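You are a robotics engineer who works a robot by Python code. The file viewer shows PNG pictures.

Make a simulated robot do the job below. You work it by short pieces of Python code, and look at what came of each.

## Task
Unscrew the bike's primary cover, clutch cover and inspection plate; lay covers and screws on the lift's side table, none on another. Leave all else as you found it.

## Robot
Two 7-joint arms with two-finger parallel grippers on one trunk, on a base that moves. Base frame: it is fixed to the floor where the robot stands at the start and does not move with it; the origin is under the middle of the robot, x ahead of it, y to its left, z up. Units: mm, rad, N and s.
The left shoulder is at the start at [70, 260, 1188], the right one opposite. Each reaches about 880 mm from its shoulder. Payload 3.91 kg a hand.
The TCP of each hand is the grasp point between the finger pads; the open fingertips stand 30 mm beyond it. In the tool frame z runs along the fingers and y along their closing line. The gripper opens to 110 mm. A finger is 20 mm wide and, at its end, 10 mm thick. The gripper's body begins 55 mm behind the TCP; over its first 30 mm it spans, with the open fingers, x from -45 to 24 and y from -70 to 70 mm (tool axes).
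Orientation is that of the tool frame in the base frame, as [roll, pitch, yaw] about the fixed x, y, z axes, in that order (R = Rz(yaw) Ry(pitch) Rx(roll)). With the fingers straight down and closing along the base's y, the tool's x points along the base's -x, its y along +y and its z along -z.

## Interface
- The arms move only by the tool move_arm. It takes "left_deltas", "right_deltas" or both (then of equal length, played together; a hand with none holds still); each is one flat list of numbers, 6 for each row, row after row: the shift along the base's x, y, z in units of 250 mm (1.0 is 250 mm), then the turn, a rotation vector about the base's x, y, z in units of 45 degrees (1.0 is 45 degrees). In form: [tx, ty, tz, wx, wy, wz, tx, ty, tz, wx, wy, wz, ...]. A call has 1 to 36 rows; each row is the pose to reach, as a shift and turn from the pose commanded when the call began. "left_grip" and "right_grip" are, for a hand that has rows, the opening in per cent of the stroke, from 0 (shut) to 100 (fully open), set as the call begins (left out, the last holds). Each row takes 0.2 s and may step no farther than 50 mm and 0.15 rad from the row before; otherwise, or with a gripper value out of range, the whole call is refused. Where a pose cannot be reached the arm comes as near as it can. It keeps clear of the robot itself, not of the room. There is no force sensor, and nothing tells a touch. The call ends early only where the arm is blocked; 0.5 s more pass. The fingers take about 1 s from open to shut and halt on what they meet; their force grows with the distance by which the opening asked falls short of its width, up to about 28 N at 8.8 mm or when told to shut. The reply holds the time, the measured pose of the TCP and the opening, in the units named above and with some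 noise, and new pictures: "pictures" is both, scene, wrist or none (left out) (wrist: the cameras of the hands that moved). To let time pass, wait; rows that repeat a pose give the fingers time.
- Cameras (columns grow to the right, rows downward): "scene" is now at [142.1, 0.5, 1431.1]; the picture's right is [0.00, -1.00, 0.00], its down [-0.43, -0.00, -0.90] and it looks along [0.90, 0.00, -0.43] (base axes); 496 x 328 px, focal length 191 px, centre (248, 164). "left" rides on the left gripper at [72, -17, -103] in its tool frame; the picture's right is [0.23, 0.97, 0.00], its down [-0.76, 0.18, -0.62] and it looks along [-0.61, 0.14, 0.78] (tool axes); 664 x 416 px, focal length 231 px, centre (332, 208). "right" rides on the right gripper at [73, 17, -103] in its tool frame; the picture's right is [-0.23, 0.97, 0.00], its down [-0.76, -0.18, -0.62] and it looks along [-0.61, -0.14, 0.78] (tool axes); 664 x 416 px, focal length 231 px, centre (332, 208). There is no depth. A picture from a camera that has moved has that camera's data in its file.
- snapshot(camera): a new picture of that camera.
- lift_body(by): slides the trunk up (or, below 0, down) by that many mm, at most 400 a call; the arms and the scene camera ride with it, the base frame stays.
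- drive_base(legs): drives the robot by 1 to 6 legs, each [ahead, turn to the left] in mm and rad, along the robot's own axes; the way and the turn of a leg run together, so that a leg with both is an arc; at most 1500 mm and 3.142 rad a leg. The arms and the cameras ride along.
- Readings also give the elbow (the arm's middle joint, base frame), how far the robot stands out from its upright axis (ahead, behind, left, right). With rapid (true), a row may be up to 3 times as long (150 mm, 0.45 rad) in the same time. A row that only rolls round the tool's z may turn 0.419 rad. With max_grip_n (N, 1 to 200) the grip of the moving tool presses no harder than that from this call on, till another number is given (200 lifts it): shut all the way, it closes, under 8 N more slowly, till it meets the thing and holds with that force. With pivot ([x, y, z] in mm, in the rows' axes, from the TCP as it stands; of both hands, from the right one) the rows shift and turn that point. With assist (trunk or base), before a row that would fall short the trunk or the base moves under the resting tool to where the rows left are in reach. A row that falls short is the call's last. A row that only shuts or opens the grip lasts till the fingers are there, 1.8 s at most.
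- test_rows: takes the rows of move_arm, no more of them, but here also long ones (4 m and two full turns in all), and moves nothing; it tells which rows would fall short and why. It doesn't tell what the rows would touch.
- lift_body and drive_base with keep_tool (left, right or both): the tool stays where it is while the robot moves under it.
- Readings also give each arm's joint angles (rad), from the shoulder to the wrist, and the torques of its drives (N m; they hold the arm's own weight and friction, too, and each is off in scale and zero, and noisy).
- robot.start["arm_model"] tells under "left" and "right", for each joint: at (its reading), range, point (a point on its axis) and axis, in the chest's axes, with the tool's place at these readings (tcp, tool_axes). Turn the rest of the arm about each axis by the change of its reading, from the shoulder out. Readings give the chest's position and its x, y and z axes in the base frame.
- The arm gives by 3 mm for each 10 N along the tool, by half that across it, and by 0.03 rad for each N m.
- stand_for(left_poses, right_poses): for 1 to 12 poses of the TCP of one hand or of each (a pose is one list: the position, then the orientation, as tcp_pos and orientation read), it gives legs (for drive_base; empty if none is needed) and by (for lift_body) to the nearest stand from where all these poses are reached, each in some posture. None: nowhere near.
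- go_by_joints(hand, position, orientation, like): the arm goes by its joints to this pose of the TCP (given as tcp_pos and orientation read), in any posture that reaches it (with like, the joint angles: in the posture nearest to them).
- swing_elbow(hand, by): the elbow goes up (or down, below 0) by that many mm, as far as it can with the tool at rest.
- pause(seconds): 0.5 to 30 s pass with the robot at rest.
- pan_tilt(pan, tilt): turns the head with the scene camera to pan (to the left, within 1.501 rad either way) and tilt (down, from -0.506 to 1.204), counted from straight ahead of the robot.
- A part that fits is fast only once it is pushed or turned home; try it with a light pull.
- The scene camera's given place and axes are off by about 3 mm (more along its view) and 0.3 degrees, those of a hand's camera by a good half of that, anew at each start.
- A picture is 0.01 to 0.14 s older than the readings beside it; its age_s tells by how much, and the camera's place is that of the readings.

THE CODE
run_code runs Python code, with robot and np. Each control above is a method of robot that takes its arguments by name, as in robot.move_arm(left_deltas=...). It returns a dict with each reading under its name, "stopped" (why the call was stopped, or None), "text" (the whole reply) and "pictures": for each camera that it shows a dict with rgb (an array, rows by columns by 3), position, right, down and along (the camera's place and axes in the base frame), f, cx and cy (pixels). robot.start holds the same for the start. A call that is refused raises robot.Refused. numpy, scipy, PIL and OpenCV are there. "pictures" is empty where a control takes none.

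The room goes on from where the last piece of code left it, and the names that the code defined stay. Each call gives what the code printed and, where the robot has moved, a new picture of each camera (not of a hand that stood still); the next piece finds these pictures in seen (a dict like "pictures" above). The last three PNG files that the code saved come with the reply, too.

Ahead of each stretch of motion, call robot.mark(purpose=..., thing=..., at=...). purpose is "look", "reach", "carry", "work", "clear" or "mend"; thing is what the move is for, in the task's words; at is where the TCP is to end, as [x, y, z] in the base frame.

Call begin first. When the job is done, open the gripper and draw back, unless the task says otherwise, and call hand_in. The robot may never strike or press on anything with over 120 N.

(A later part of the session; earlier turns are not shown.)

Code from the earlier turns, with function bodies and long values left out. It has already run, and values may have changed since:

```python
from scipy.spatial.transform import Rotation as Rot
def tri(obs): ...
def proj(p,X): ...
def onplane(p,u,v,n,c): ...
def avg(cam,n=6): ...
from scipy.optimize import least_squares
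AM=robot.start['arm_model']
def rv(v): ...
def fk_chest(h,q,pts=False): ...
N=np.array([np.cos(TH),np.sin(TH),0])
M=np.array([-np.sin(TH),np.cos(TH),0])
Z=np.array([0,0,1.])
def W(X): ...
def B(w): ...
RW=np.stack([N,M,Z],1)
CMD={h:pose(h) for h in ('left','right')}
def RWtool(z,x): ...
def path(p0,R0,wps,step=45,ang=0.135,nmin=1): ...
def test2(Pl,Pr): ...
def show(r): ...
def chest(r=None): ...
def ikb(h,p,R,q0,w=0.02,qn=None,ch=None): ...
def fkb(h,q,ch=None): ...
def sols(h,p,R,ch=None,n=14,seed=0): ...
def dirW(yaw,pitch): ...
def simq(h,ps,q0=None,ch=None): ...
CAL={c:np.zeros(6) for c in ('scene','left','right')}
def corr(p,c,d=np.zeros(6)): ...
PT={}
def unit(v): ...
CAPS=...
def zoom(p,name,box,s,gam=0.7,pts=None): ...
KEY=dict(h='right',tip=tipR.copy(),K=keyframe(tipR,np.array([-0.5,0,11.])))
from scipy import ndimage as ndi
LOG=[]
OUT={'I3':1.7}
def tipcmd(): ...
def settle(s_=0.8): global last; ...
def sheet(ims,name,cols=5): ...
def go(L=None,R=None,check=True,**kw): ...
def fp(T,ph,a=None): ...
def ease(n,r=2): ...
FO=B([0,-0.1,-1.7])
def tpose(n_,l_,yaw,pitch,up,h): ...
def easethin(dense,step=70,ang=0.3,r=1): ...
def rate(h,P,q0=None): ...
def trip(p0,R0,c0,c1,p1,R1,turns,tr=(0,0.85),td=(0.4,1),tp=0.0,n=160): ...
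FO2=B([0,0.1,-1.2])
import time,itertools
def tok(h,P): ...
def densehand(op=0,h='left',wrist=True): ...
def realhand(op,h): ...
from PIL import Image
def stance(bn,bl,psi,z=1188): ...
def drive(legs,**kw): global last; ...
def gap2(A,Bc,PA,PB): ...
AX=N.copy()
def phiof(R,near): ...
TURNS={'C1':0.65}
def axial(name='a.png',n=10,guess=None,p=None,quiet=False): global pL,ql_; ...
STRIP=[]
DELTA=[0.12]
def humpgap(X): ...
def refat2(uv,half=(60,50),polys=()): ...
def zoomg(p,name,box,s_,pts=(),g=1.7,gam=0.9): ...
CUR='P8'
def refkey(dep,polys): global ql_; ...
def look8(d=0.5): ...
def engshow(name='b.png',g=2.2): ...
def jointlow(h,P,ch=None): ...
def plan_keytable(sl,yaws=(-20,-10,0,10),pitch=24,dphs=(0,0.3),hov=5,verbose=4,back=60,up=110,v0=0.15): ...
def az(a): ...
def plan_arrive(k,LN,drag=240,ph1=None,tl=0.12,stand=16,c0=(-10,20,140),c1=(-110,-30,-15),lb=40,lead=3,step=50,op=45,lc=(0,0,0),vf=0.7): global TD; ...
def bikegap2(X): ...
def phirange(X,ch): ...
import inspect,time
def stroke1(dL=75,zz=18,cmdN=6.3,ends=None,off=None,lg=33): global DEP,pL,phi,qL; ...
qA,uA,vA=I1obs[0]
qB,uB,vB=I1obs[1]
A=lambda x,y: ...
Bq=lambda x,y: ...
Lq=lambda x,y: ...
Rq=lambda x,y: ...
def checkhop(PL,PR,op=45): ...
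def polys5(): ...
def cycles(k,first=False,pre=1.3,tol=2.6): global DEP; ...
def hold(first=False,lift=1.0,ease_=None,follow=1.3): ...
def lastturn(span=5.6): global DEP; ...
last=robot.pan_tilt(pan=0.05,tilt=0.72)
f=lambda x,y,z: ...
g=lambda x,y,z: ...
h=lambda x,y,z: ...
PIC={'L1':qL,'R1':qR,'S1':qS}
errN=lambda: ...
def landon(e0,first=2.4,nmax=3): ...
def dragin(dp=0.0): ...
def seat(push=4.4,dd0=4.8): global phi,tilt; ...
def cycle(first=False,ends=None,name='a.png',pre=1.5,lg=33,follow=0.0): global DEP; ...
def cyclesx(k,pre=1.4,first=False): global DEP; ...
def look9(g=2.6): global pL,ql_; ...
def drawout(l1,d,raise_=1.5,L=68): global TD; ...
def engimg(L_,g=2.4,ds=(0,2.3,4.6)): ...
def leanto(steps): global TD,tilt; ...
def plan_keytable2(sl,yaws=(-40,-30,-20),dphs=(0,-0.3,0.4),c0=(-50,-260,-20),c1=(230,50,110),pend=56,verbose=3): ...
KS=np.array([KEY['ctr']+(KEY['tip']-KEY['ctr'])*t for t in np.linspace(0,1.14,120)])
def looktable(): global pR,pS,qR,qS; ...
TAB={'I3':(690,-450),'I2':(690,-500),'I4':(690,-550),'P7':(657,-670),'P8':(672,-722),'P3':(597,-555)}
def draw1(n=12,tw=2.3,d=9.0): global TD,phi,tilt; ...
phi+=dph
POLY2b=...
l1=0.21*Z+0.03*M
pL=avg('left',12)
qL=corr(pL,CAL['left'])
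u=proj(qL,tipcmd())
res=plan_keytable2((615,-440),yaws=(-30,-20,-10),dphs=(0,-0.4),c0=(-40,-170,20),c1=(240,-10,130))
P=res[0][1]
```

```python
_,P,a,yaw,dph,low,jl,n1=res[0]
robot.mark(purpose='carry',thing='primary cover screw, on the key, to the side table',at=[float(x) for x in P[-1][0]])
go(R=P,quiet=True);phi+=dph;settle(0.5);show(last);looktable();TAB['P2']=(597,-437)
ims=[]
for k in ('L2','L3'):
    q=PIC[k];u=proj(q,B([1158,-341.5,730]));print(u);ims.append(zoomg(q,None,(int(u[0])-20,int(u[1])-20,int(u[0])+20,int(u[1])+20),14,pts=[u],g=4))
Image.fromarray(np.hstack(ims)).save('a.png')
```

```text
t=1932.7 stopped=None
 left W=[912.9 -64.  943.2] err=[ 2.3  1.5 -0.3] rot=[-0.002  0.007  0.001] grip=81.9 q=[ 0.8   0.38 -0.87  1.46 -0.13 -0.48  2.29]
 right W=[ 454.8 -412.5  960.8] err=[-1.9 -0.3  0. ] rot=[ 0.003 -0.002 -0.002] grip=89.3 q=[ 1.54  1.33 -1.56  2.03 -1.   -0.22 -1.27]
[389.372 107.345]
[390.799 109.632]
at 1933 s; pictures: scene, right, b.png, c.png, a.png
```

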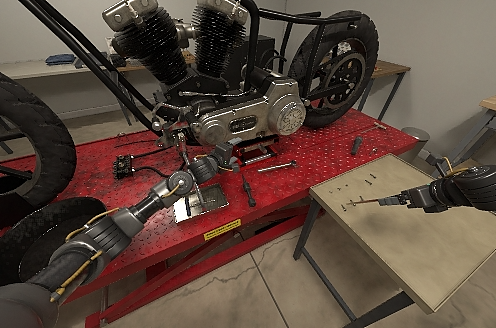

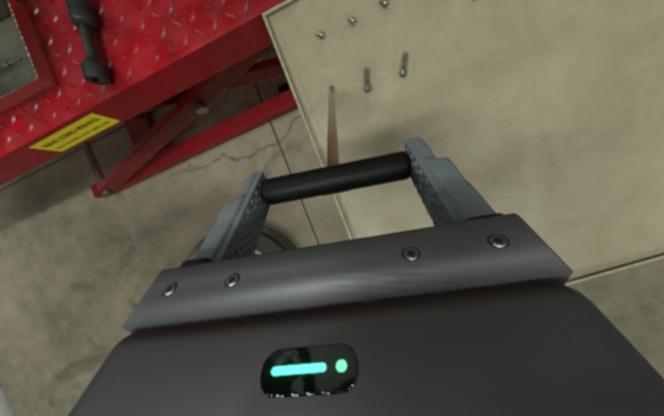

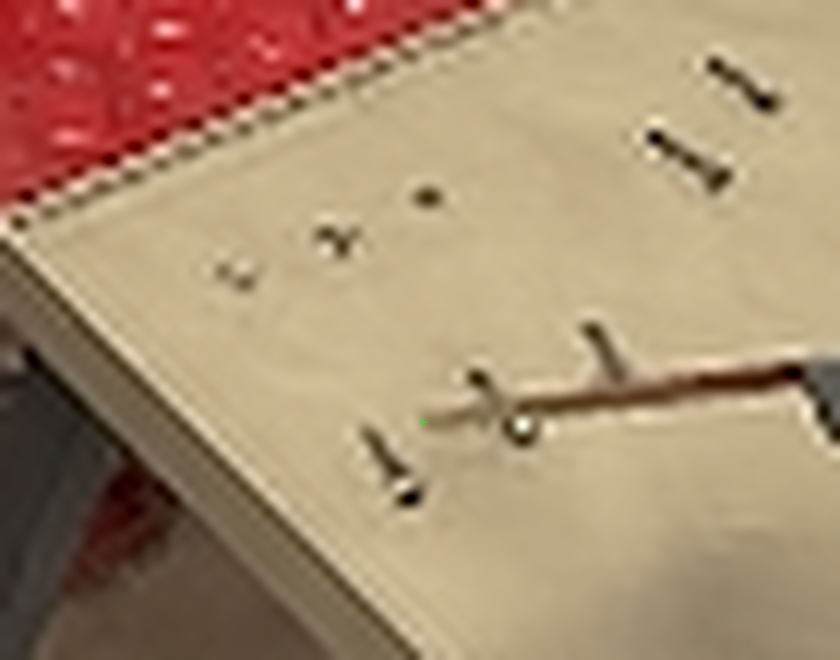

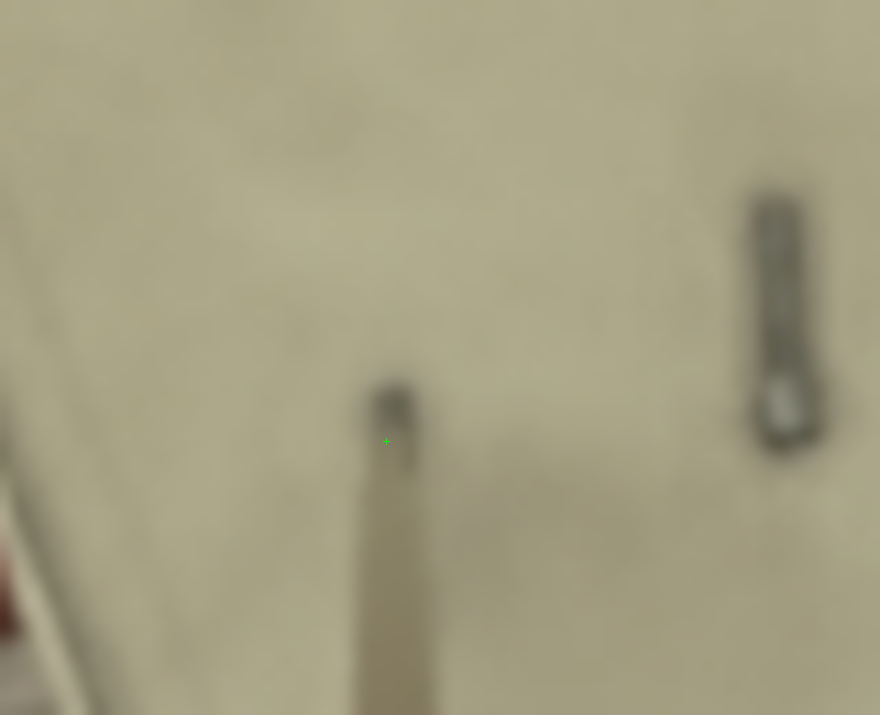

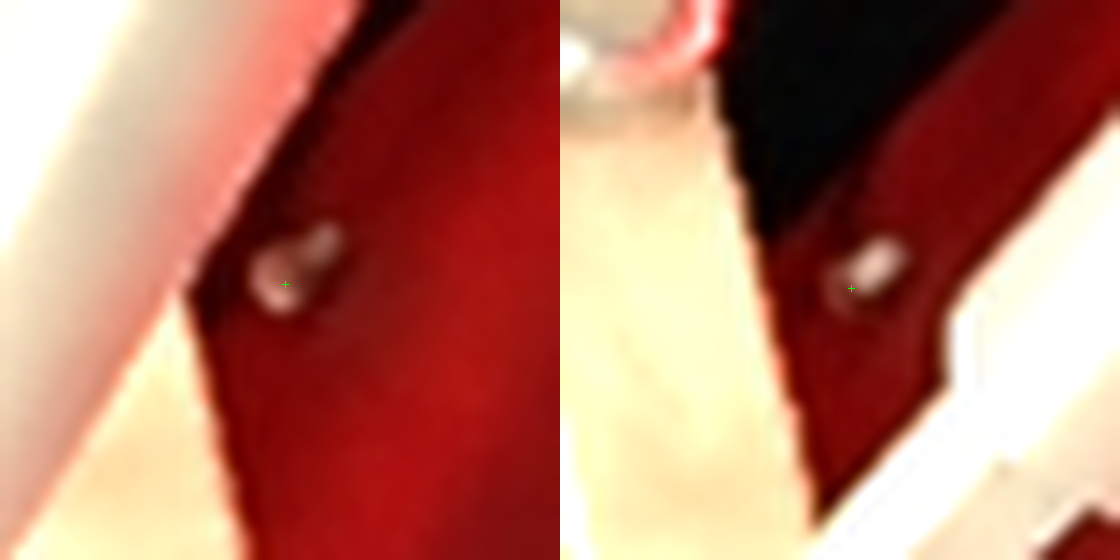

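```python
VW={'L1':PIC['L1'],'L2':PIC['L2'],'L3':PIC['L3'],'R1':PIC['R1'],'A':qA,'B':qB}
for nm,k,t in (('P1','P1',1284.5),('P5','P5',1367.5),('P3','P3',1515.0),('P4','P4',1665.1)):
    l=[l for l in LOG if l.get('cur')==k and abs(l['t']-t)<0.2][0];VW[nm]=corr(l['V']['left'],CAL['left'])
def sil(q,n0,z0,r,lat):
    c=W(q['position']);v=np.array([n0-c[0],z0-c[2]]);d=np.linalg.norm(v);v/=d;w=np.array([-v[1],v[0]]);al=np.arcsin(r/d);o=[]
    for s_ in (1,-1):
        p=np.array([n0,z0])+r*(s_*np.cos(al)*w-np.sin(al)*v);o.append(proj(q,B([p[0],lat,p[1]])))
    return o
OBS=[];ims=[]
for nm,q in VW.items():
    img=np.asarray(q['rgb'],np.float32);red=(img[...,0]-img[...,1])/(img[...,0]+img[...,1]+10);pts=[]
    for lat in np.arange(-300,-185,12.0):
        a,b=sil(q,1030,746,12,lat);c=(a+b)/2
        if not (5<c[0]<659 and 5<c[1]<410): continue
        for s_,e in enumerate((a,b)):
            t=np.linspace(0.3,1.8,61);uv=c+t[:,None]*(e-c);v=ndi.map_coordinates(red,[uv[:,1]-0.5,uv[:,0]-0.5],order=1);g=np.gradient(ndi.gaussian_filter1d(v,2));i=np.argmax(g)
            if v[i:i+12].max()>0.4 and v[:8].mean()<0.25 and 3<i<57: OBS.append((nm,lat,s_,uv[i]));pts.append(uv[i])
    u=proj(q,B([1030,-245,746]));x,y=int(np.clip(u[0],60,600)),int(np.clip(u[1],60,350));ims.append(zoomg(q,None,(x-60,y-60,x+60,y+60),3,pts=pts,g=1.8))
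sheet(ims,'a.png',5)
def resf(x):
    o=[]
    for nm,lat,s_,uv in OBS:
        q=VW[nm];e=sil(q,*x,lat)[s_];e2=sil(q,*x,lat+5)[s_];d=unit(e2-e);o.append(d[0]*(uv-e)[1]-d[1]*(uv-e)[0])
    return np.array(o)
S=least_squares(resf,[1030,746,12],loss='cauchy',f_scale=0.5);print(S.x.round(2),len(OBS));r_=resf(S.x)
for nm in VW: print(nm,W(VW[nm]['position']).round(),[np.round(np.median([v for v,o in zip(r_,OBS) if o[0]==nm and o[2]==s_] or [9]),2) for s_ in (0,1)])
```

```text
[1027.8   753.42   12.41] 166
L1 [ 692. -122. 1018.] [np.float64(0.36), np.float64(0.36)]
L2 [805. -24. 967.] [np.float64(-0.59), np.float64(-0.21)]
L3 [799. -22. 974.] [np.float64(-0.33), np.float64(-0.18)]
R1 [ 504. -136.  987.] [np.float64(0.26), np.float64(-1.36)]
A [656. 147. 995.] [np.float64(0.12), np.float64(-0.31)]
B [ 730.  164. 1021.] [np.float64(0.49), np.float64(0.06)]
P1 [ 820. -186.  973.] [np.float64(0.34), np.float64(0.96)]
P5 [ 810. -202. 1136.] [np.float64(0.14), np.float64(1.0)]
P3 [ 797.  117. 1015.] [np.float64(-0.36), np.float64(-0.0)]
P4 [ 802.  -65. 1130.] [np.float64(-1.01), np.float64(-0.37)]
at 1933 s; pictures: a.png
```

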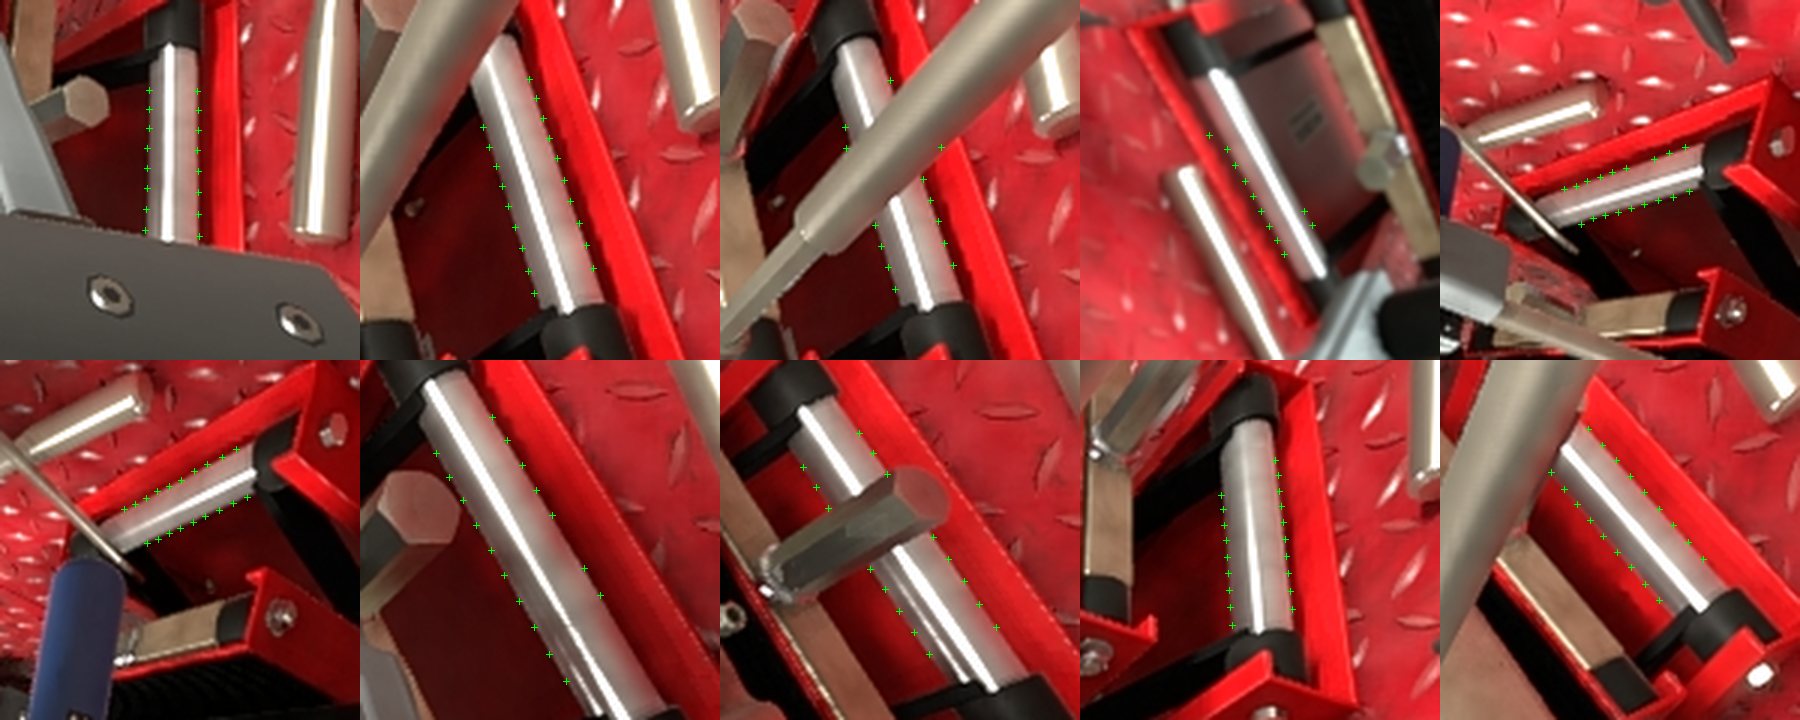

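```python
obs=[(qA,303+551/5,25+351/5),(qB,281+551/5,5+(1101-750)/5),(PIC['L2'],369+283/14,87+277/14),(PIC['L3'],370+(850-560)/14,89+284/14)]
lP1=[l for l in LOG if l.get('cur')=='P1'][-1]
X,res_=tri(obs);print('I1 head',W(X).round(1),res_)
for z in (729,731): print(z,[W(onplane(*o,Z,z)).round(1).tolist() for o in obs],'tip',W(onplane(PIC['L2'],369+336/14,87+232/14,Z,z-1.5)).round(1))
def Rhand(yaw,pitch,roll=0.0):
    z=B(dirW(yaw,pitch));x=unit(Z-z*(z@Z));return np.stack([x,np.cross(z,x),z],1)@rv(Z*roll)
print(KEY['ctr'],KEY['tip'],W(Rhand(0,30)[:,2]),phiof(Rhand(0,0),-3))
def barpose(Hc,yaw,pitch): R=Rhand(yaw,pitch);return B(Hc)-R@KEY['ctr'],R
PV=np.array([1028,-308.]);Us=[barpose([775,-262,737],-14,30)]+[barpose([*(PV-d*np.array([np.cos(np.radians(y)),np.sin(np.radians(y))])),737],y,30) for y,d in ((-14,70),(20,62),(55,72))]+[barpose([880,-330,737],55,30)]
RAT=(np.array([964,-213,730.5]),np.array([934.5,-417.3,731]));RG=RAT[0]+0.5*(RAT[1]-RAT[0]);ry=np.degrees(np.arctan2(*(RAT[1]-RAT[0])[1::-1]));print(RG,ry)
qr=np.array([0.9,0.4,-1.5,1.7,0.9,-0.4,-2.3]);ql=np.array([0.8,0.4,-0.9,1.4,-0.1,-0.5,2.3])
for st in ((300,-20,0.0,1190),(380,-20,0.0,1190),(380,-20,0.0,1100),(400,-20,0.2,1150),(380,-20,-0.2,1150)):
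    ch=stance(*st[:3],z=st[3]);print(st);q=qr
    for p,R in Us:
        q,e,er=ikb('right',p,R,q,w=0.01,ch=ch);JJ=W(np.array(fkb('right',q,ch)[2]));print('   R',q.round(2),round(e,1),round(er,2),'elbow',JJ[3].round(),'wrist',JJ[5].round())
    for yw,pt in ((ry+90,60),(ry+90,75),(ry,50)):
        z=B(dirW(yw,pt));y=B(dirW(ry+90,0)) if yw==ry else None
        if y is None:
            d=B(dirW(ry,0));z=unit(np.cos(np.radians(pt))*d*1.0+np.sin(np.radians(pt))*(-Z));y=B(dirW(ry+90,0))
        x=np.cross(y,z);x=x if x@Z>0 else -x;R=np.stack([x,np.cross(z,x),z],1);S=sols('left',B(RG)-18*z,R,ch,n=6);print('   L',pt,(S[0][0].round(2),S[0][1].round(2),S[0][2].round()) if S else None)
```

```text
I1 head [1150.7 -335.4  734.6] [array([-0.7, -0.2]), array([0.2, 0.6]), array([0.2, 0.4]), array([0.2, 0.2])]
729 [[1163.0, -344.8, 729.0], [1156.4, -343.5, 729.0], [1159.5, -344.3, 729.0], [1159.5, -343.7, 729.0]] tip [1146.6 -340.8  727.5]
731 [[1159.2, -341.1, 731.0], [1153.4, -340.0, 731.0], [1156.6, -341.6, 731.0], [1156.5, -341.1, 731.0]] tip [1143.7 -338.1  729.5]
[-0.5   -0.3   20.066] [  0.495  -2.492 252.6  ] [ 0.866 -0.    -0.5  ] -3.141592653589793
[ 949.25 -315.15  730.75] -98.21646205508311
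(300, -20, 0.0, 1190)
   R [ 0.24  0.5  -1.32  1.94  1.47 -0.86 -3.  ] 4.2 0.03 elbow [ 458. -436.  856.] wrist [ 599. -225.  838.]
   R [ 0.41  0.4  -0.88  1.49  0.61 -0.89 -2.54] 0.0 0.0 elbow [ 530. -407.  870.] wrist [ 784. -247.  842.]
   R [ 0.51  0.73 -0.87  1.42 -0.15 -0.28 -2.19] 0.0 0.0 elbow [ 532. -516.  941.] wrist [ 799. -392.  842.]
   R [ 0.97  0.68 -1.41  0.7  -0.4   0.73 -2.35] 0.0 0.0 elbow [ 632. -494. 1017.] wrist [ 883. -516.  842.]
   R [ 0.75  0.96 -1.33  1.38 -0.23  0.37 -2.25] 0.0 0.0 elbow [ 540. -573. 1019.] wrist [ 776. -479.  842.]
   L 60 None
   L 75 None
   L 50 None
(380, -20, 0.0, 1190)
   R [ 0.01  0.55 -1.31  2.08  1.47 -0.65 -3.  ] 12.4 0.1 elbow [ 463. -454.  853.] wrist [ 596. -239.  828.]
   R [ 0.31  0.5  -1.04  1.73  0.94 -0.94 -2.69] 0.0 0.0 elbow [ 571. -437.  866.] wrist [ 784. -247.  842.]
   R [ 0.44  0.91 -1.08  1.69  0.08 -0.38 -2.12] 0.0 0.0 elbow [ 571. -562.  967.] wrist [ 799. -392.  842.]
   R [ 0.79  0.92 -1.29  1.19 -0.32  0.51 -2.31] 0.0 0.0 elbow [ 634. -564. 1018.] wrist [ 883. -516.  842.]
   R [ 0.58  1.11 -1.29  1.64 -0.12  0.26 -2.28] 0.0 0.0 elbow [ 563. -605. 1031.] wrist [ 776. -479.  842.]
   L 60 None
   L 75 None
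   L 50 None
(380, -20, 0.0, 1100)
   R [-0.43 -0.4   0.37  2.49 -0.5  -0.95 -3.  ] 16.4 0.17 elbow [ 328. -143.  768.] wrist [ 593. -265.  851.]
   R [ 0.57  0.57 -1.32  1.95  1.41 -1.21 -3.  ] 0.1 0.0 elbow [ 637. -459.  822.] wrist [ 784. -248.  842.]
   R [ 0.8   1.08 -1.41  1.92  0.06 -0.53 -1.87] 0.0 0.0 elbow [ 601. -600.  961.] wrist [ 799. -392.  842.]
   R [ 1.03  1.08 -1.51  1.45 -0.26  0.42 -2.1 ] 0.0 0.0 elbow [ 627. -599.  996.] wrist [ 883. -516.  842.]
   R [ 0.9   1.26 -1.55  1.87 -0.11  0.18 -2.11] 0.0 0.0 elbow [ 564. -631. 1011.] wrist [ 776. -479.  842.]
   L 60 None
   L 75 None
   L 50 None
(400, -20, 0.2, 1150)
   R [-0.34  0.63 -1.06  2.3   1.47 -0.44 -3.  ] 22.2 0.18 elbow [ 468. -478.  843.] wrist [ 592. -257.  815.]
   R [ 0.21  0.68 -1.08  2.02  1.47 -1.02 -3.  ] 0.4 0.0 elbow [ 641. -458.  849.] wrist [ 784. -248.  842.]
   R [ 0.29  1.25 -1.19  1.97  0.41 -0.48 -2.02] 0.0 0.0 elbow [ 642. -593. 1011.] wrist [ 799. -392.  842.]
   R [ 0.52  1.31 -1.23  1.54 -0.01  0.42 -2.12] 0.0 0.0 elbow [ 661. -598. 1045.] wrist [ 883. -516.  842.]
   R [ 0.33  1.43 -1.33  1.89  0.25  0.21 -2.19] 0.0 0.0 elbow [ 626. -618. 1075.] wrist [ 776. -479.  842.]
   L 60 None
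   L 75 None
   L 50 None
(380, -20, -0.2, 1150)
   R [ 0.33  0.53 -1.58  2.12  1.47 -0.82 -3.  ] 17.4 0.14 elbow [ 472. -471.  825.] wrist [ 599. -250.  825.]
   R [ 0.51  0.37 -1.17  1.69  0.8  -1.03 -2.66] 0.0 0.0 elbow [ 558. -434.  839.] wrist [ 784. -247.  842.]
   R [ 0.69  0.73 -1.17  1.64 -0.13 -0.41 -2.08] 0.0 0.0 elbow [ 548. -555.  925.] wrist [ 799. -392.  842.]
   R [ 1.03  0.68 -1.43  1.07 -0.46  0.52 -2.32] 0.0 0.0 elbow [ 619. -553.  992.] wrist [ 883. -516.  842.]
   R [ 0.86  0.91 -1.4   1.6  -0.33  0.24 -2.25] 0.0 0.0 elbow [ 535. -603.  988.] wrist [ 776. -479.  842.]
   L 60 (np.float64(0.0), array([ 1.39, -0.4 , -2.5 ,  0.54, -0.25,  0.64, -1.47]), array([ 792.,   -7., 1066.]))
   L 75 None
   L 50 (np.float64(0.12), array([ 1.28, -0.28, -1.95,  0.53, -0.56,  0.48, -2.02]), array([ 805.,   24., 1037.]))
at 1933 s; pictures: none, as the robot has not moved
```

```python
lo_,hi_=np.array(AM['right']['range']).T;print(lo_,hi_)
def bestq(h,p,R,ch,q0,q3s=(-0.5,-0.8,-1.1,-1.4,-1.7,-2.0)):
    lo,hi=np.array(AM[h]['range']).T;cc,CC=ch;out=[]
    for q3 in q3s:
        def f(x):
            qq=np.r_[x[:2],q3,x[2:]];t,r=fk_chest(h,qq);return np.r_[(cc+CC@t-p)/100,Rot.from_matrix(CC@r@R.T).as_rotvec()*2]
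        S=least_squares(f,np.clip(np.delete(q0,2),np.delete(lo,2)+.01,np.delete(hi,2)-.01),bounds=(np.delete(lo,2),np.delete(hi,2)),max_nfev=25);qq=np.r_[S.x[:2],q3,S.x[2:]]
        if S.cost<1e-4:
            el=W(fkb(h,qq,ch)[2][3]);out.append((min(np.min(np.minimum(qq-lo,hi-qq)),(qq[3]-0.3),(el[2]-835)/100 if el[1]<-320 else 9),qq,el))
    return max(out,key=lambda t:t[0]) if out else (-1,q0,np.zeros(3))
Us=[barpose([778,-245,740],-14,32)]+[barpose([*(PV-d*np.array([np.cos(np.radians(y)),np.sin(np.radians(y))])),737],y,32) for y,d in ((-14,70),(50,72))]
d=B(dirW(ry+180,0));z=unit(np.cos(np.radians(58))*d-np.sin(np.radians(58))*Z);x=unit(Z-z*(z@Z));Rr=np.stack([x,np.cross(z,x),z],1);RG=RAT[0]+0.62*(RAT[1]-RAT[0]);Ug=(B(RG)-20*z,Rr)
t0=time.time()
for st in itertools.product((260,320,380),(-50,),(-0.4,-0.1,0.2),(1190,)):
    ch=stance(*st[:3],z=st[3]);o=[bestq('right',p,R,ch,np.array([0.5,0.6,-1,1.6,0.3,-0.3,-2.3])) for p,R in Us]+[max([bestq('right',*Ug,ch,np.array([0.9,0.8,-1,1.2,-0.5,0.5,q7])) for q7 in (-2.3,2.3)],key=lambda t:t[0])];print(st,[round(v[0],2) for v in o],o[0][1].round(2),o[3][1].round(2))
print(time.time()-t0)
q=PIC['S1'];print('torch',W(onplane(q,100+1168/5,120+155/5,Z,735)).round(),W(onplane(q,100+1130/5,120+232/5,Z,735)).round(),'small part',W(onplane(q,100+1240/5,120+220/5,Z,725)).round())
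```

```text
[-1.152 -0.401 -2.566  0.035 -1.466 -2.007 -3.002] [2.967 2.566 2.566 2.513 1.466 2.007 3.002]
(260, -50, -0.4, 1190) [np.float64(0.54), np.float64(0.3), -1, -1] [ 0.93  0.14 -2.    1.57  0.7  -1.29 -1.92] [ 0.9  0.8 -1.   1.2 -0.5  0.5 -2.3]
(260, -50, -0.1, 1190) [np.float64(0.0), np.float64(0.76), np.float64(0.13), -1] [ 0.43  0.29 -1.4   1.73  1.42 -1.02 -3.  ] [ 0.9  0.8 -1.   1.2 -0.5  0.5 -2.3]
(260, -50, 0.2, 1190) [-1, np.float64(0.88), np.float64(0.73), np.float64(0.57)] [ 0.5  0.6 -1.   1.6  0.3 -0.3 -2.3] [ 1.31  0.77 -2.    0.9  -0.59  0.66 -2.4 ]
(320, -50, -0.4, 1190) [np.float64(0.11), np.float64(0.47), -1, -1] [ 0.55  0.15 -1.7   1.68  1.35 -1.07 -2.9 ] [ 0.9  0.8 -1.   1.2 -0.5  0.5 -2.3]
(320, -50, -0.1, 1190) [-1, np.float64(0.85), np.float64(0.69), np.float64(0.48)] [ 0.5  0.6 -1.   1.6  0.3 -0.3 -2.3] [ 1.33  0.4  -2.    0.78 -0.69  0.66 -2.47]
(320, -50, 0.2, 1190) [-1, np.float64(0.64), np.float64(0.95), np.float64(0.57)] [ 0.5  0.6 -1.   1.6  0.3 -0.3 -2.3] [ 1.32  0.95 -2.    1.26 -0.54  0.46 -2.34]
(380, -50, -0.4, 1190) [-1, np.float64(0.59), np.float64(0.56), -1] [ 0.5  0.6 -1.   1.6  0.3 -0.3 -2.3] [ 0.9  0.8 -1.   1.2 -0.5  0.5 -2.3]
(380, -50, -0.1, 1190) [-1, np.float64(0.61), np.float64(0.87), np.float64(0.57)] [ 0.5  0.6 -1.   1.6  0.3 -0.3 -2.3] [ 1.35  0.6  -2.    1.2  -0.61  0.44 -2.36]
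(380, -50, 0.2, 1190) [-1, np.float64(0.17), np.float64(0.93), np.float64(0.6)] [ 0.5  0.6 -1.   1.6  0.3 -0.3 -2.3] [ 1.13  1.1  -1.7   1.51 -0.67  0.26 -2.41]
9.793269872665405
torch [ 929. -915.  735.] [ 844. -779.  735.] small part [ 815. -911.  725.]
at 1933 s; pictures: none, as the robot has not moved
```

```python
from PIL import Image
s=robot.snapshot(camera='scene')['pictures']['scene']
Image.fromarray(s['rgb']).resize((1488,984),Image.LANCZOS).save('a.png')
```

```text
at 1933 s; pictures: a.png
```

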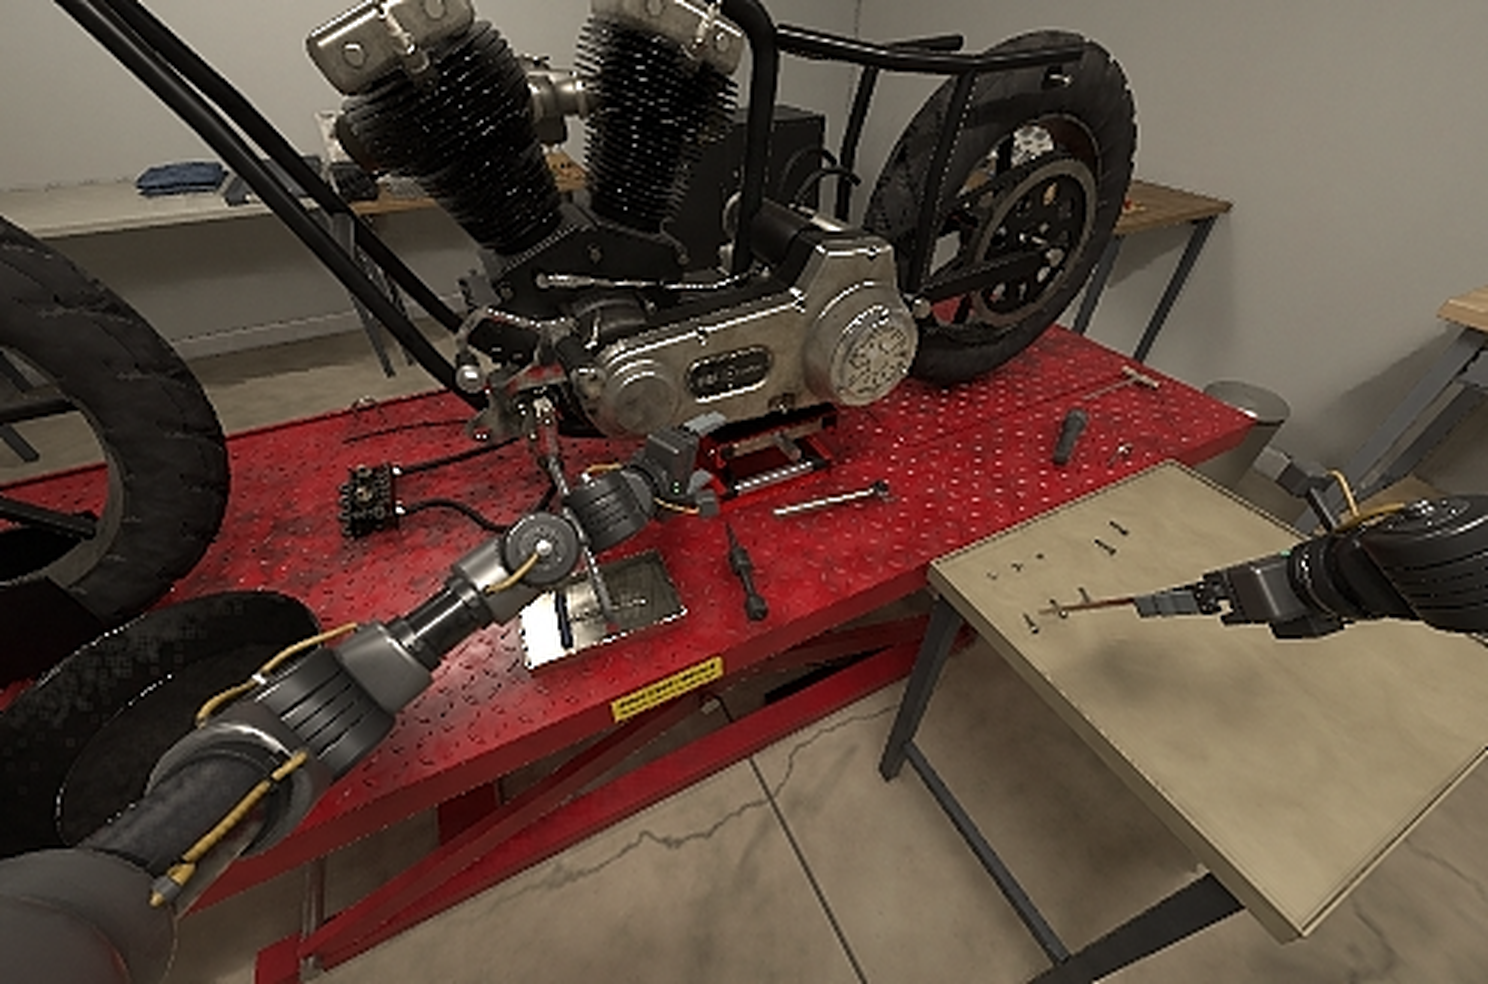

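```python
import time
print(CAPS);print(FO,FO2,AX,N);print({k:W(v).round(1) for k,v in PT.items()});print(OUT);print(np.array(AM['right']['range']).round(2).tolist())
```

```text
[((817, 109, 784), (846, 107, 785), 8), ((846, 107, 785), (956, 107, 886), 9), ((956, 107, 886), (1010, 108, 932), 9), ((1010, 108, 932), (1020, 111, 1007), 16), ((905, 66, 1097), (1010, 75, 1100), 25), ((1005, 179, 1076), (1080, 179, 1076), 18)]
[ 0.018 -0.098 -1.7  ] [-0.018  0.098 -1.2  ] [0.983 0.182 0.   ] [0.983 0.182 0.   ]
{'C1': array([ 921.3, -292.5,  976.1]), 'C2': array([ 921.6, -408.9,  975.6]), 'FL': array([969.5, 218.7, 746.7]), 'FR': array([958.5,   2.8, 746.6]), 'I2': array([ 971.2, -140.5,  993.5]), 'I3': array([ 971.4,  -81.6, 1012.4]), 'I4': array([ 971.4, -140.4, 1031.3]), 'NL': array([832.7, 225.3, 746.7]), 'NR': array([822.2,   8.8, 746.7]), 'cc': array([ 920.3, -349.8, 1008.8]), 'foot': array([818. , 108.1, 781.5]), 'klabel': array([897.8, 168.9, 744. ]), 'ktip': array([892.4,  49.9, 729.3]), 'lab1': array([762.8, 143.1, 704.7]), 'lab2': array([761.3, -17. , 708.1]), 'tablec': array([ 752.3, -379.5,  727.1]), 'trayfloor': array([987.5, 217. , 700.4]), 'C3': array([ 921. , -349.6, 1075.9]), 'I1': array([ 972.3, -199.6, 1012.3]), 'P1': array([ 985.1, -231.6,  926.5]), 'P2': array([984.6, -79.7, 937. ]), 'P3': array([ 985.1,   52.6, 1004.2]), 'P4': array([ 984.4, -101.7, 1078.2]), 'P5': array([ 984.5, -247.3, 1089.3]), 'P6': array([ 984.5, -357.5, 1141. ]), 'blacktip': array([1062. , -311.6,  770.6]), 'kbfar': array([764.8, -49.1, 889.6]), 'kbtip': array([878.2,  -7.1, 936.4]), 'kb8tip': array([881.1,  -8.4, 934.5]), 'dot': array([ 980. , -140.5, 1012.1]), 'plate': array([ 976.4, -142.5, 1012.1]), 'P7': array([ 985.5, -425.4, 1055.8]), 'P8': array([ 984. , -398.1,  935.2]),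 'air': array([ 894. , -405.4,  936.5])}
{'I3': 4.6617778131465855, 'I2': np.float64(5.578171255769537), 'I4': 5.342734362565654, 'I1': np.float64(4.299801050453605), 'C1': 1.7, 'C2': 0.9, 'C3': 0.9, 'P1': 5.77, 'P5': 15.5}
[[-1.15, 2.97], [-0.4, 2.57], [-2.57, 2.57], [0.03, 2.51], [-1.47, 1.47], [-2.01, 2.01], [-3.0, 3.0]]
at 1933 s; pictures: none, as the robot has not moved
```

```python
q0r=np.array([1.0,0.4,-1.5,2.0,0.3,-0.7,-1.0]);q0l=np.array([0.8,0.3,-0.9,1.4,0,-0.5,1.5])
def chk_st(bn,bl,psi,z=1190):
    ch=stance(bn,bl,psi,z);o=[]
    for nm,(p,R) in dict(lay=barpose([830,-293,736],0,32),lay0=barpose([843,-293,836],0,20),P5=tpose(908,-412,0,55,1,4),
        C1=fp(PT['C1']+3*N,np.pi),C2=fp(PT['C2']+3*N,np.pi),C3=fp(PT['C3']+3*N,np.pi),P6=fp(B([975,-357.5,1141]),np.pi),P1=fp(B([981,-231.6,926.5]),np.pi),
        tab=tpose(600,-615,20,55,1,6)).items():
        m,q,el=bestq('right',p,R,ch,q0r,q3s=(-0.5,-0.9,-1.3,-1.7,-2.1));o.append('%s %.2f'%(nm,m))
    for nm,(p,R) in dict(Lc=(B([900,-290,1009]),RWtool(dirW(-45,0),[0,0,1.0])),Lf=(B([950,20,1004]),RWtool(dirW(-10,0),[0,0,1.0]))).items():
        m,q,el=bestq('left',p,R,ch,q0l,q3s=(-0.5,-0.9,-1.3,-1.7,-2.1));o.append('%s %.2f'%(nm,m))
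    print((bn,bl,psi,z),' '.join(o))
t0=time.time()
for st in [(235,-30,0),(260,-50,-0.2),(290,-50,-0.4),(260,-50,-0.35),(290,-50,-0.25),(320,-50,-0.3),(290,0,-0.3)]: chk_st(*st)
print(time.time()-t0)
```

```text
(235, -30, 0, 1190) lay 0.77 lay0 0.56 P5 0.87 C1 0.46 C2 0.70 C3 0.50 P6 0.63 P1 0.54 tab 0.78 Lc -1.00 Lf 0.47
(260, -50, -0.2, 1190) lay 0.85 lay0 0.67 P5 0.87 C1 0.48 C2 0.74 C3 0.59 P6 0.73 P1 0.59 tab 0.76 Lc -1.00 Lf -1.00
(290, -50, -0.4, 1190) lay 0.75 lay0 0.74 P5 0.68 C1 0.62 C2 0.82 C3 0.68 P6 0.82 P1 0.45 tab 0.81 Lc -1.00 Lf 0.17
(260, -50, -0.35, 1190) lay 0.76 lay0 0.80 P5 0.68 C1 0.67 C2 0.84 C3 0.74 P6 0.84 P1 0.46 tab 0.84 Lc 0.47 Lf 0.13
(290, -50, -0.25, 1190) lay 0.80 lay0 0.58 P5 0.87 C1 0.43 C2 0.69 C3 0.53 P6 0.66 P1 0.54 tab 0.73 Lc -1.00 Lf 0.26
(320, -50, -0.3, 1190) lay 0.76 lay0 0.46 P5 0.87 C1 0.38 C2 0.66 C3 0.47 P6 0.60 P1 0.49 tab 0.71 Lc -1.00 Lf 0.16
(290, 0, -0.3, 1190) lay 0.84 lay0 0.67 P5 0.87 C1 0.60 C2 0.81 C3 0.60 P6 0.74 P1 0.65 tab 0.91 Lc 0.47 Lf 0.26
10.363136053085327
at 1933 s; pictures: none, as the robot has not moved
```

```python
chC=stance(280,-20,-0.35,1192);chB=chest()
def carry(p,R,cha,chb): Q=chb[1]@cha[1].T;return chb[0]+Q@(p-cha[0]),Q@R
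pp,Rp=carry(*barpose([670,-300,905],0,20),chC,chB)
p0,R0=CMD['right']
D,roll=trip(p0,R0,p0+90*Z,pp+40*Z,pp,Rp,0,tr=(0.1,1),td=(0.1,1),n=80);PR=easethin(D,step=45,ang=0.135)
print(roll,rate('right',PR),tok('right',PR),jointlow('right',PR),'tip z',[int((p+R@KEY['tip'])[2]) for p,R in PR])
qq=simq('right',PR)[-1][0]
for nm,ps in dict(a=barpose([843,-293,836],0,20),b=barpose([830,-293,736],0,32)).items():
    S=simq('right',path(*barpose([670,-300,905],0,20),[ps]),qq,chC);print(nm,S[-1][0].round(2),S[-1][1],W(fkb('right',S[-1][0],chC)[2][3]).round())
pl,Rl=CMD['left'];print(W(pl),(RW.T@Rl).round(2))
plt=chB[0]+chB[1]@np.array([450,210,0]);plt[2]=985
PL=easethin([(pl+(plt-pl)*t,Rl) for t in np.linspace(0,1,40)],45,0.135)
print(rate('left',PL),tok('left',PL),W(plt).round())
print(gap2(realhand(82,'left'),realhand(90,'right'),PL,PR));print(test2(PL,PR)[:300])
```

```text
-0.003592347749184989 {'n': 9, 'err': np.float64(3.2), 'marg': np.float64(0.0), 'travel': np.float64(6.1), 'maxstep': np.float64(1.24), 'q': array([-0.19,  0.08, -0.25,  2.43, -0.17, -0.99, -3.  ])} False [812. 928.] tip z [770, 792, 805, 814, 821, 828, 832, 832, 823]
a [ 0.25  0.15 -0.6   1.79  0.14 -0.73 -2.91] 0.0008949537767889644 [ 353. -366.  833.]
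b [ 0.22  0.12 -0.57  1.61  0.06 -0.74 -2.9 ] 0.0010079309741923255 [ 347. -352.  829.]
[910.617 -65.563 943.47 ] [[-0.85  0.    0.53]
 [-0.51  0.26 -0.82]
 [-0.14 -0.97 -0.22]]
{'n': 9, 'err': np.float64(4.9), 'marg': np.float64(0.03), 'travel': np.float64(1.7), 'maxstep': np.float64(0.18), 'q': array([ 0.1 ,  0.91, -0.56,  2.51,  0.01, -0.76,  2.26])} False [712. 181. 985.]
[433, 404, 374, 346, 321, 299, 283, 272, 272]
left hand would fall short: row 9 (row 9: joint 4 at its end (1 is at the shoulder); short by 7.0 mm and 0.0 rad; the last pose is in reach with the trunk moved by 50.0 mm; with assist the robot looks for a place from which the rows are in reach)
right hand would fall short: row 6, 7 (row 6: joint 3
at 1933 s; pictures: scene
```

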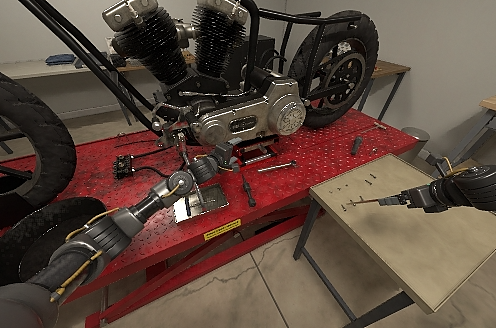

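```python
res=[]
for (hn,hl,hz,yaw,pit) in [(660,-470,985,10,25),(660,-450,1000,15,30),(680,-470,980,20,30),(660,-500,1000,20,30)]:
    pp,Rp=carry(*barpose([hn,hl,hz],yaw,pit),chC,chB)
    D,roll=trip(p0,R0,p0+60*Z,pp+20*Z,pp,Rp,0,tr=(0.0,1),td=(0.0,1),n=80);PR=easethin(D,step=45,ang=0.135)
    print(round(roll,2),rate('right',PR),tok('right',PR),jointlow('right',PR),'tip z',[int((p+R@KEY['tip'])[2]) for p,R in PR]);res.append(PR)
    qq=simq('right',PR)[-1][0];ps0=barpose([hn,hl,hz],yaw,pit)
    S=simq('right',path(*ps0,[barpose([843,-293,836],0,20),barpose([830,-293,736],0,32)]),qq,chC);print('   ',S[-1][0].round(2),max(s[1] for s in S),W(fkb('right',S[-1][0],chC)[2][3]).round())
plt=chB[0]+chB[1]@np.array([480,250,0]);plt[2]=950
PL=easethin([(pl+(plt-pl)*t,Rl) for t in np.linspace(0,1,40)],45,0.135)
print(rate('left',PL),tok('left',PL),W(plt).round(),W(carry(plt,Rl,chB,chC)[0]).round())
```

```text
-0.12 {'n': 6, 'err': np.float64(0.0), 'marg': np.float64(0.16), 'travel': np.float64(1.3), 'maxstep': np.float64(0.27), 'q': array([ 1.24,  1.38, -1.61,  2.36, -0.12, -0.5 , -1.69])} True [1154. 1048.] tip z [773, 811, 838, 862, 882, 884]
    [ 0.8   0.45 -1.6   1.6   0.29 -0.83 -2.01] 0.0014995159619578626 [ 448. -504.  945.]
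-0.19 {'n': 6, 'err': np.float64(0.0), 'marg': np.float64(0.15), 'travel': np.float64(1.0), 'maxstep': np.float64(0.19), 'q': array([ 1.36,  1.35, -1.55,  2.38, -0.41, -0.44, -1.51])} True [1165. 1075.] tip z [771, 808, 836, 860, 880, 881]
    [ 0.79  0.45 -1.58  1.6   0.29 -0.83 -2.03] 0.0020223139769939206 [ 446. -503.  943.]
-0.25 {'n': 6, 'err': np.float64(0.0), 'marg': np.float64(0.29), 'travel': np.float64(1.0), 'maxstep': np.float64(0.2), 'q': array([ 1.32,  1.33, -1.57,  2.22, -0.34, -0.24, -1.65])} True [1159. 1055.] tip z [773, 805, 828, 847, 862, 861]
    [ 0.8   0.45 -1.6   1.6   0.29 -0.83 -2.01] 0.0015368700720123439 [ 449. -504.  945.]
-0.25 {'n': 6, 'err': np.float64(0.0), 'marg': np.float64(0.31), 'travel': np.float64(0.9), 'maxstep': np.float64(0.19), 'q': array([ 1.39,  1.42, -1.57,  2.21, -0.39, -0.13, -1.64])} True [1173. 1075.] tip z [773, 810, 837, 861, 881, 881]
    [ 0.82  0.45 -1.62  1.6   0.29 -0.84 -1.99] 0.0014659417315870304 [ 451. -505.  948.]
{'n': 8, 'err': np.float64(0.0), 'marg': np.float64(0.19), 'travel': np.float64(1.4), 'maxstep': np.float64(0.17), 'q': array([ 0.17,  1.07, -0.74,  2.37,  0.18, -0.56,  2.29])} True [758. 201. 950.] [817.  50. 953.]
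at 1933 s; pictures: scene
```

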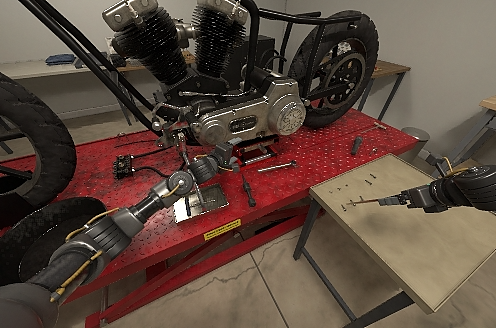

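```python
PR=res[3];HL=realhand(82,'left')
print([int(bikegap2(W(p+HL@R.T)).min()) for p,R in PL],gap2(HL,realhand(90,'right'),PL,PR))
assert min(bikegap2(W(p+HL@R.T)).min() for p,R in PL)>15
robot.mark(purpose='carry',thing='black hex key',at=[float(x) for x in barpose([830,-293,736],0,32)[0]])
go(L=PL,R=PR)
c,C=chest();w=W(c);psi=np.arctan2(C[:,0]@M,C[:,0]@N);d=np.array([280,-20])-w[:2];a=np.arctan2(d[1],d[0]);print(w,psi,a)
drive([[0,float(a-psi)],[float(np.linalg.norm(d)),0],[0,float(-0.35-a)]])
c,C=chest();print(W(c),np.arctan2(C[:,0]@M,C[:,0]@N))
```

```text
[46, 54, 72, 74, 77, 96, 120, 132] [439, 433, 430, 430, 432, 452, 476, 486]
t=1935.3 stopped=None
 left W=[762.1 203.4 948.5] err=[ 4.1  2.6 -1.5] rot=[ 0.001  0.    -0.001] grip=81.9 q=[ 0.17  1.08 -0.74  2.35  0.19 -0.54  2.29]
 right W=[ 496.2 -319.  1006.4] err=[ 0.5  0.4 -0.8] rot=[ 0.003  0.002 -0.   ] grip=89.3 q=[ 1.38  1.42 -1.57  2.21 -0.38 -0.13 -1.65]
[ 217.364  220.175 1190.2  ] -0.5161731294651385 -1.3156842901641919
None ['robot x, y, heading: [281.9, 33.8, -0.169]', 'chest position: [283.0, 27.9, 1191.4]']
t=1941.8 stopped=None
 left W=[821.9  50.9 948.4] err=[ 2.   4.8 -2.9] rot=[-0.     0.001  0.001] grip=81.9 q=[ 0.17  1.08 -0.74  2.35  0.19 -0.54  2.29]
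 right W=[ 644.9 -508.4 1005.7] err=[-2.1  1.8 -2.6] rot=[ 0.    -0.     0.001] grip=89.3 q=[ 1.37  1.42 -1.56  2.21 -0.38 -0.13 -1.65]
[ 283.346  -24.14  1191.4  ] -0.3503316711843996
at 1942 s; pictures: scene, right, left
```

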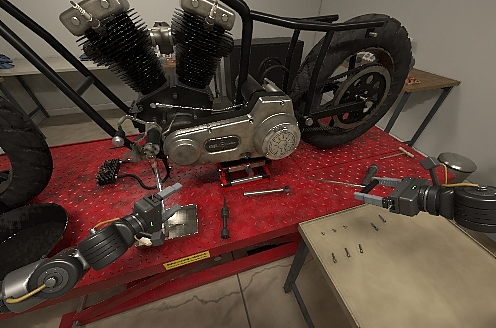

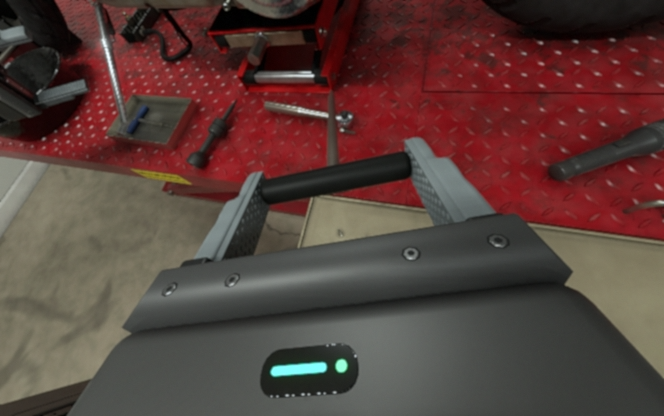

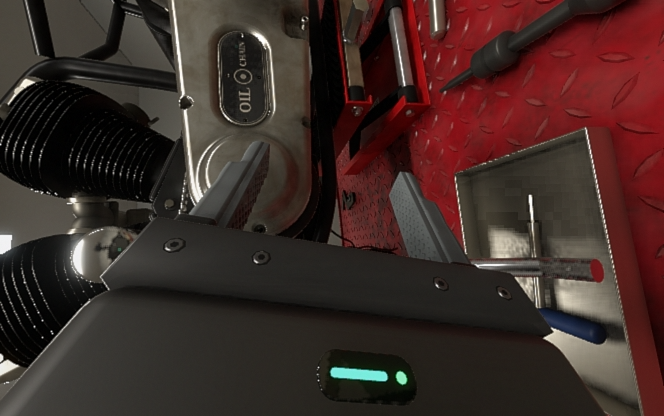

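```python
p0,R0=CMD['right'];yaw=-3
a20=dirW(yaw,20);H1=np.array([830,-293,843.]);
pa,Ra=barpose(H1-90*a20+[0,0,8],yaw,20);pb,Rb=barpose(H1,yaw,20)
D,roll=trip(p0,R0,p0+B([0,60,-10]),pa-B(a20)*40,pa,Ra,0,tr=(0,1),td=(0,1),n=60)
D+=[(pa+(pb-pa)*t,Ra) for t in np.linspace(0,1,15)[1:]]
P1=easethin(D,45,0.135)
P2=[barpose([830,-293,843+(746-843)*t],yaw,20+12*t) for t in ease(7,1)]
HR=realhand(90,'right')
print([tuple(W(p+R@KEY['tip']).round().astype(int)) for p,R in P1]);print([int(humpgap(W(p+HR@R.T)).min()) for p,R in P1],rate('right',P1+P2),tok('right',P1+P2),jointlow('right',P1+P2))
```

```text
[(np.int64(854), np.int64(-416), np.int64(878)), (np.int64(866), np.int64(-388), np.int64(868)), (np.int64(880), np.int64(-365), np.int64(856)), (np.int64(896), np.int64(-345), np.int64(844)), (np.int64(913), np.int64(-327), np.int64(832)), (np.int64(932), np.int64(-311), np.int64(820)), (np.int64(957), np.int64(-298), np.int64(806)), (np.int64(993), np.int64(-299), np.int64(790)), (np.int64(1030), np.int64(-301), np.int64(773)), (np.int64(1049), np.int64(-302), np.int64(764))]
[250, 234, 220, 210, 204, 195, 179, 149, 124, 114] {'n': 17, 'err': np.float64(1.5), 'marg': np.float64(0.0), 'travel': np.float64(5.3), 'maxstep': np.float64(0.64), 'q': array([ 0.84,  0.44, -1.66,  1.64,  0.35, -0.93, -1.98])} True [907. 829.]
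at 1942 s; pictures: scene
```

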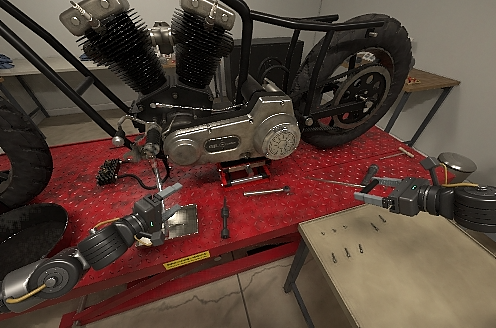

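```python
pa,Ra=barpose(H1-45*a20+[0,0,6],yaw,20)
D,roll=trip(p0,R0,p0+B([30,70,-25]),pa-B(a20)*35+B([0,-10,10]),pa,Ra,0,tr=(0,1),td=(0,1),n=60)
D+=[(pa+(pb-pa)*t,Ra) for t in np.linspace(0,1,15)[1:]]
P1=easethin(D,45,0.135)
print([W(p+R@KEY['tip']).round().astype(int).tolist() for p,R in P1],rate('right',P1+P2))
go(R=P1+P2)
pR=avg('right',4);zoom(pR,'a.png',(200,0,520,260),4)
```

```text
[[861, -416, 876], [881, -390, 862], [903, -368, 849], [925, -349, 835], [947, -332, 822], [970, -317, 809], [995, -304, 793], [1030, -301, 774], [1049, -302, 764]] {'n': 16, 'err': np.float64(0.0), 'marg': np.float64(0.2), 'travel': np.float64(3.4), 'maxstep': np.float64(0.42), 'q': array([ 0.66,  0.42, -1.4 ,  1.64,  0.33, -0.89, -2.22])}
t=1946.2 stopped=None
 left W=[822.1  50.9 948.3] err=[ 2.3  4.9 -3. ] rot=[-0.     0.001  0.001] grip=81.9 q=[ 0.17  1.08 -0.74  2.35  0.19 -0.54  2.29]
 right W=[ 813.8 -289.2  753.9] err=[ 0.6  3.2 -3.2] rot=[ 0.002 -0.005  0.   ] grip=89.3 q=[ 0.66  0.41 -1.4   1.63  0.35 -0.88 -2.22]
at 1946 s; pictures: scene, right, a.png
```

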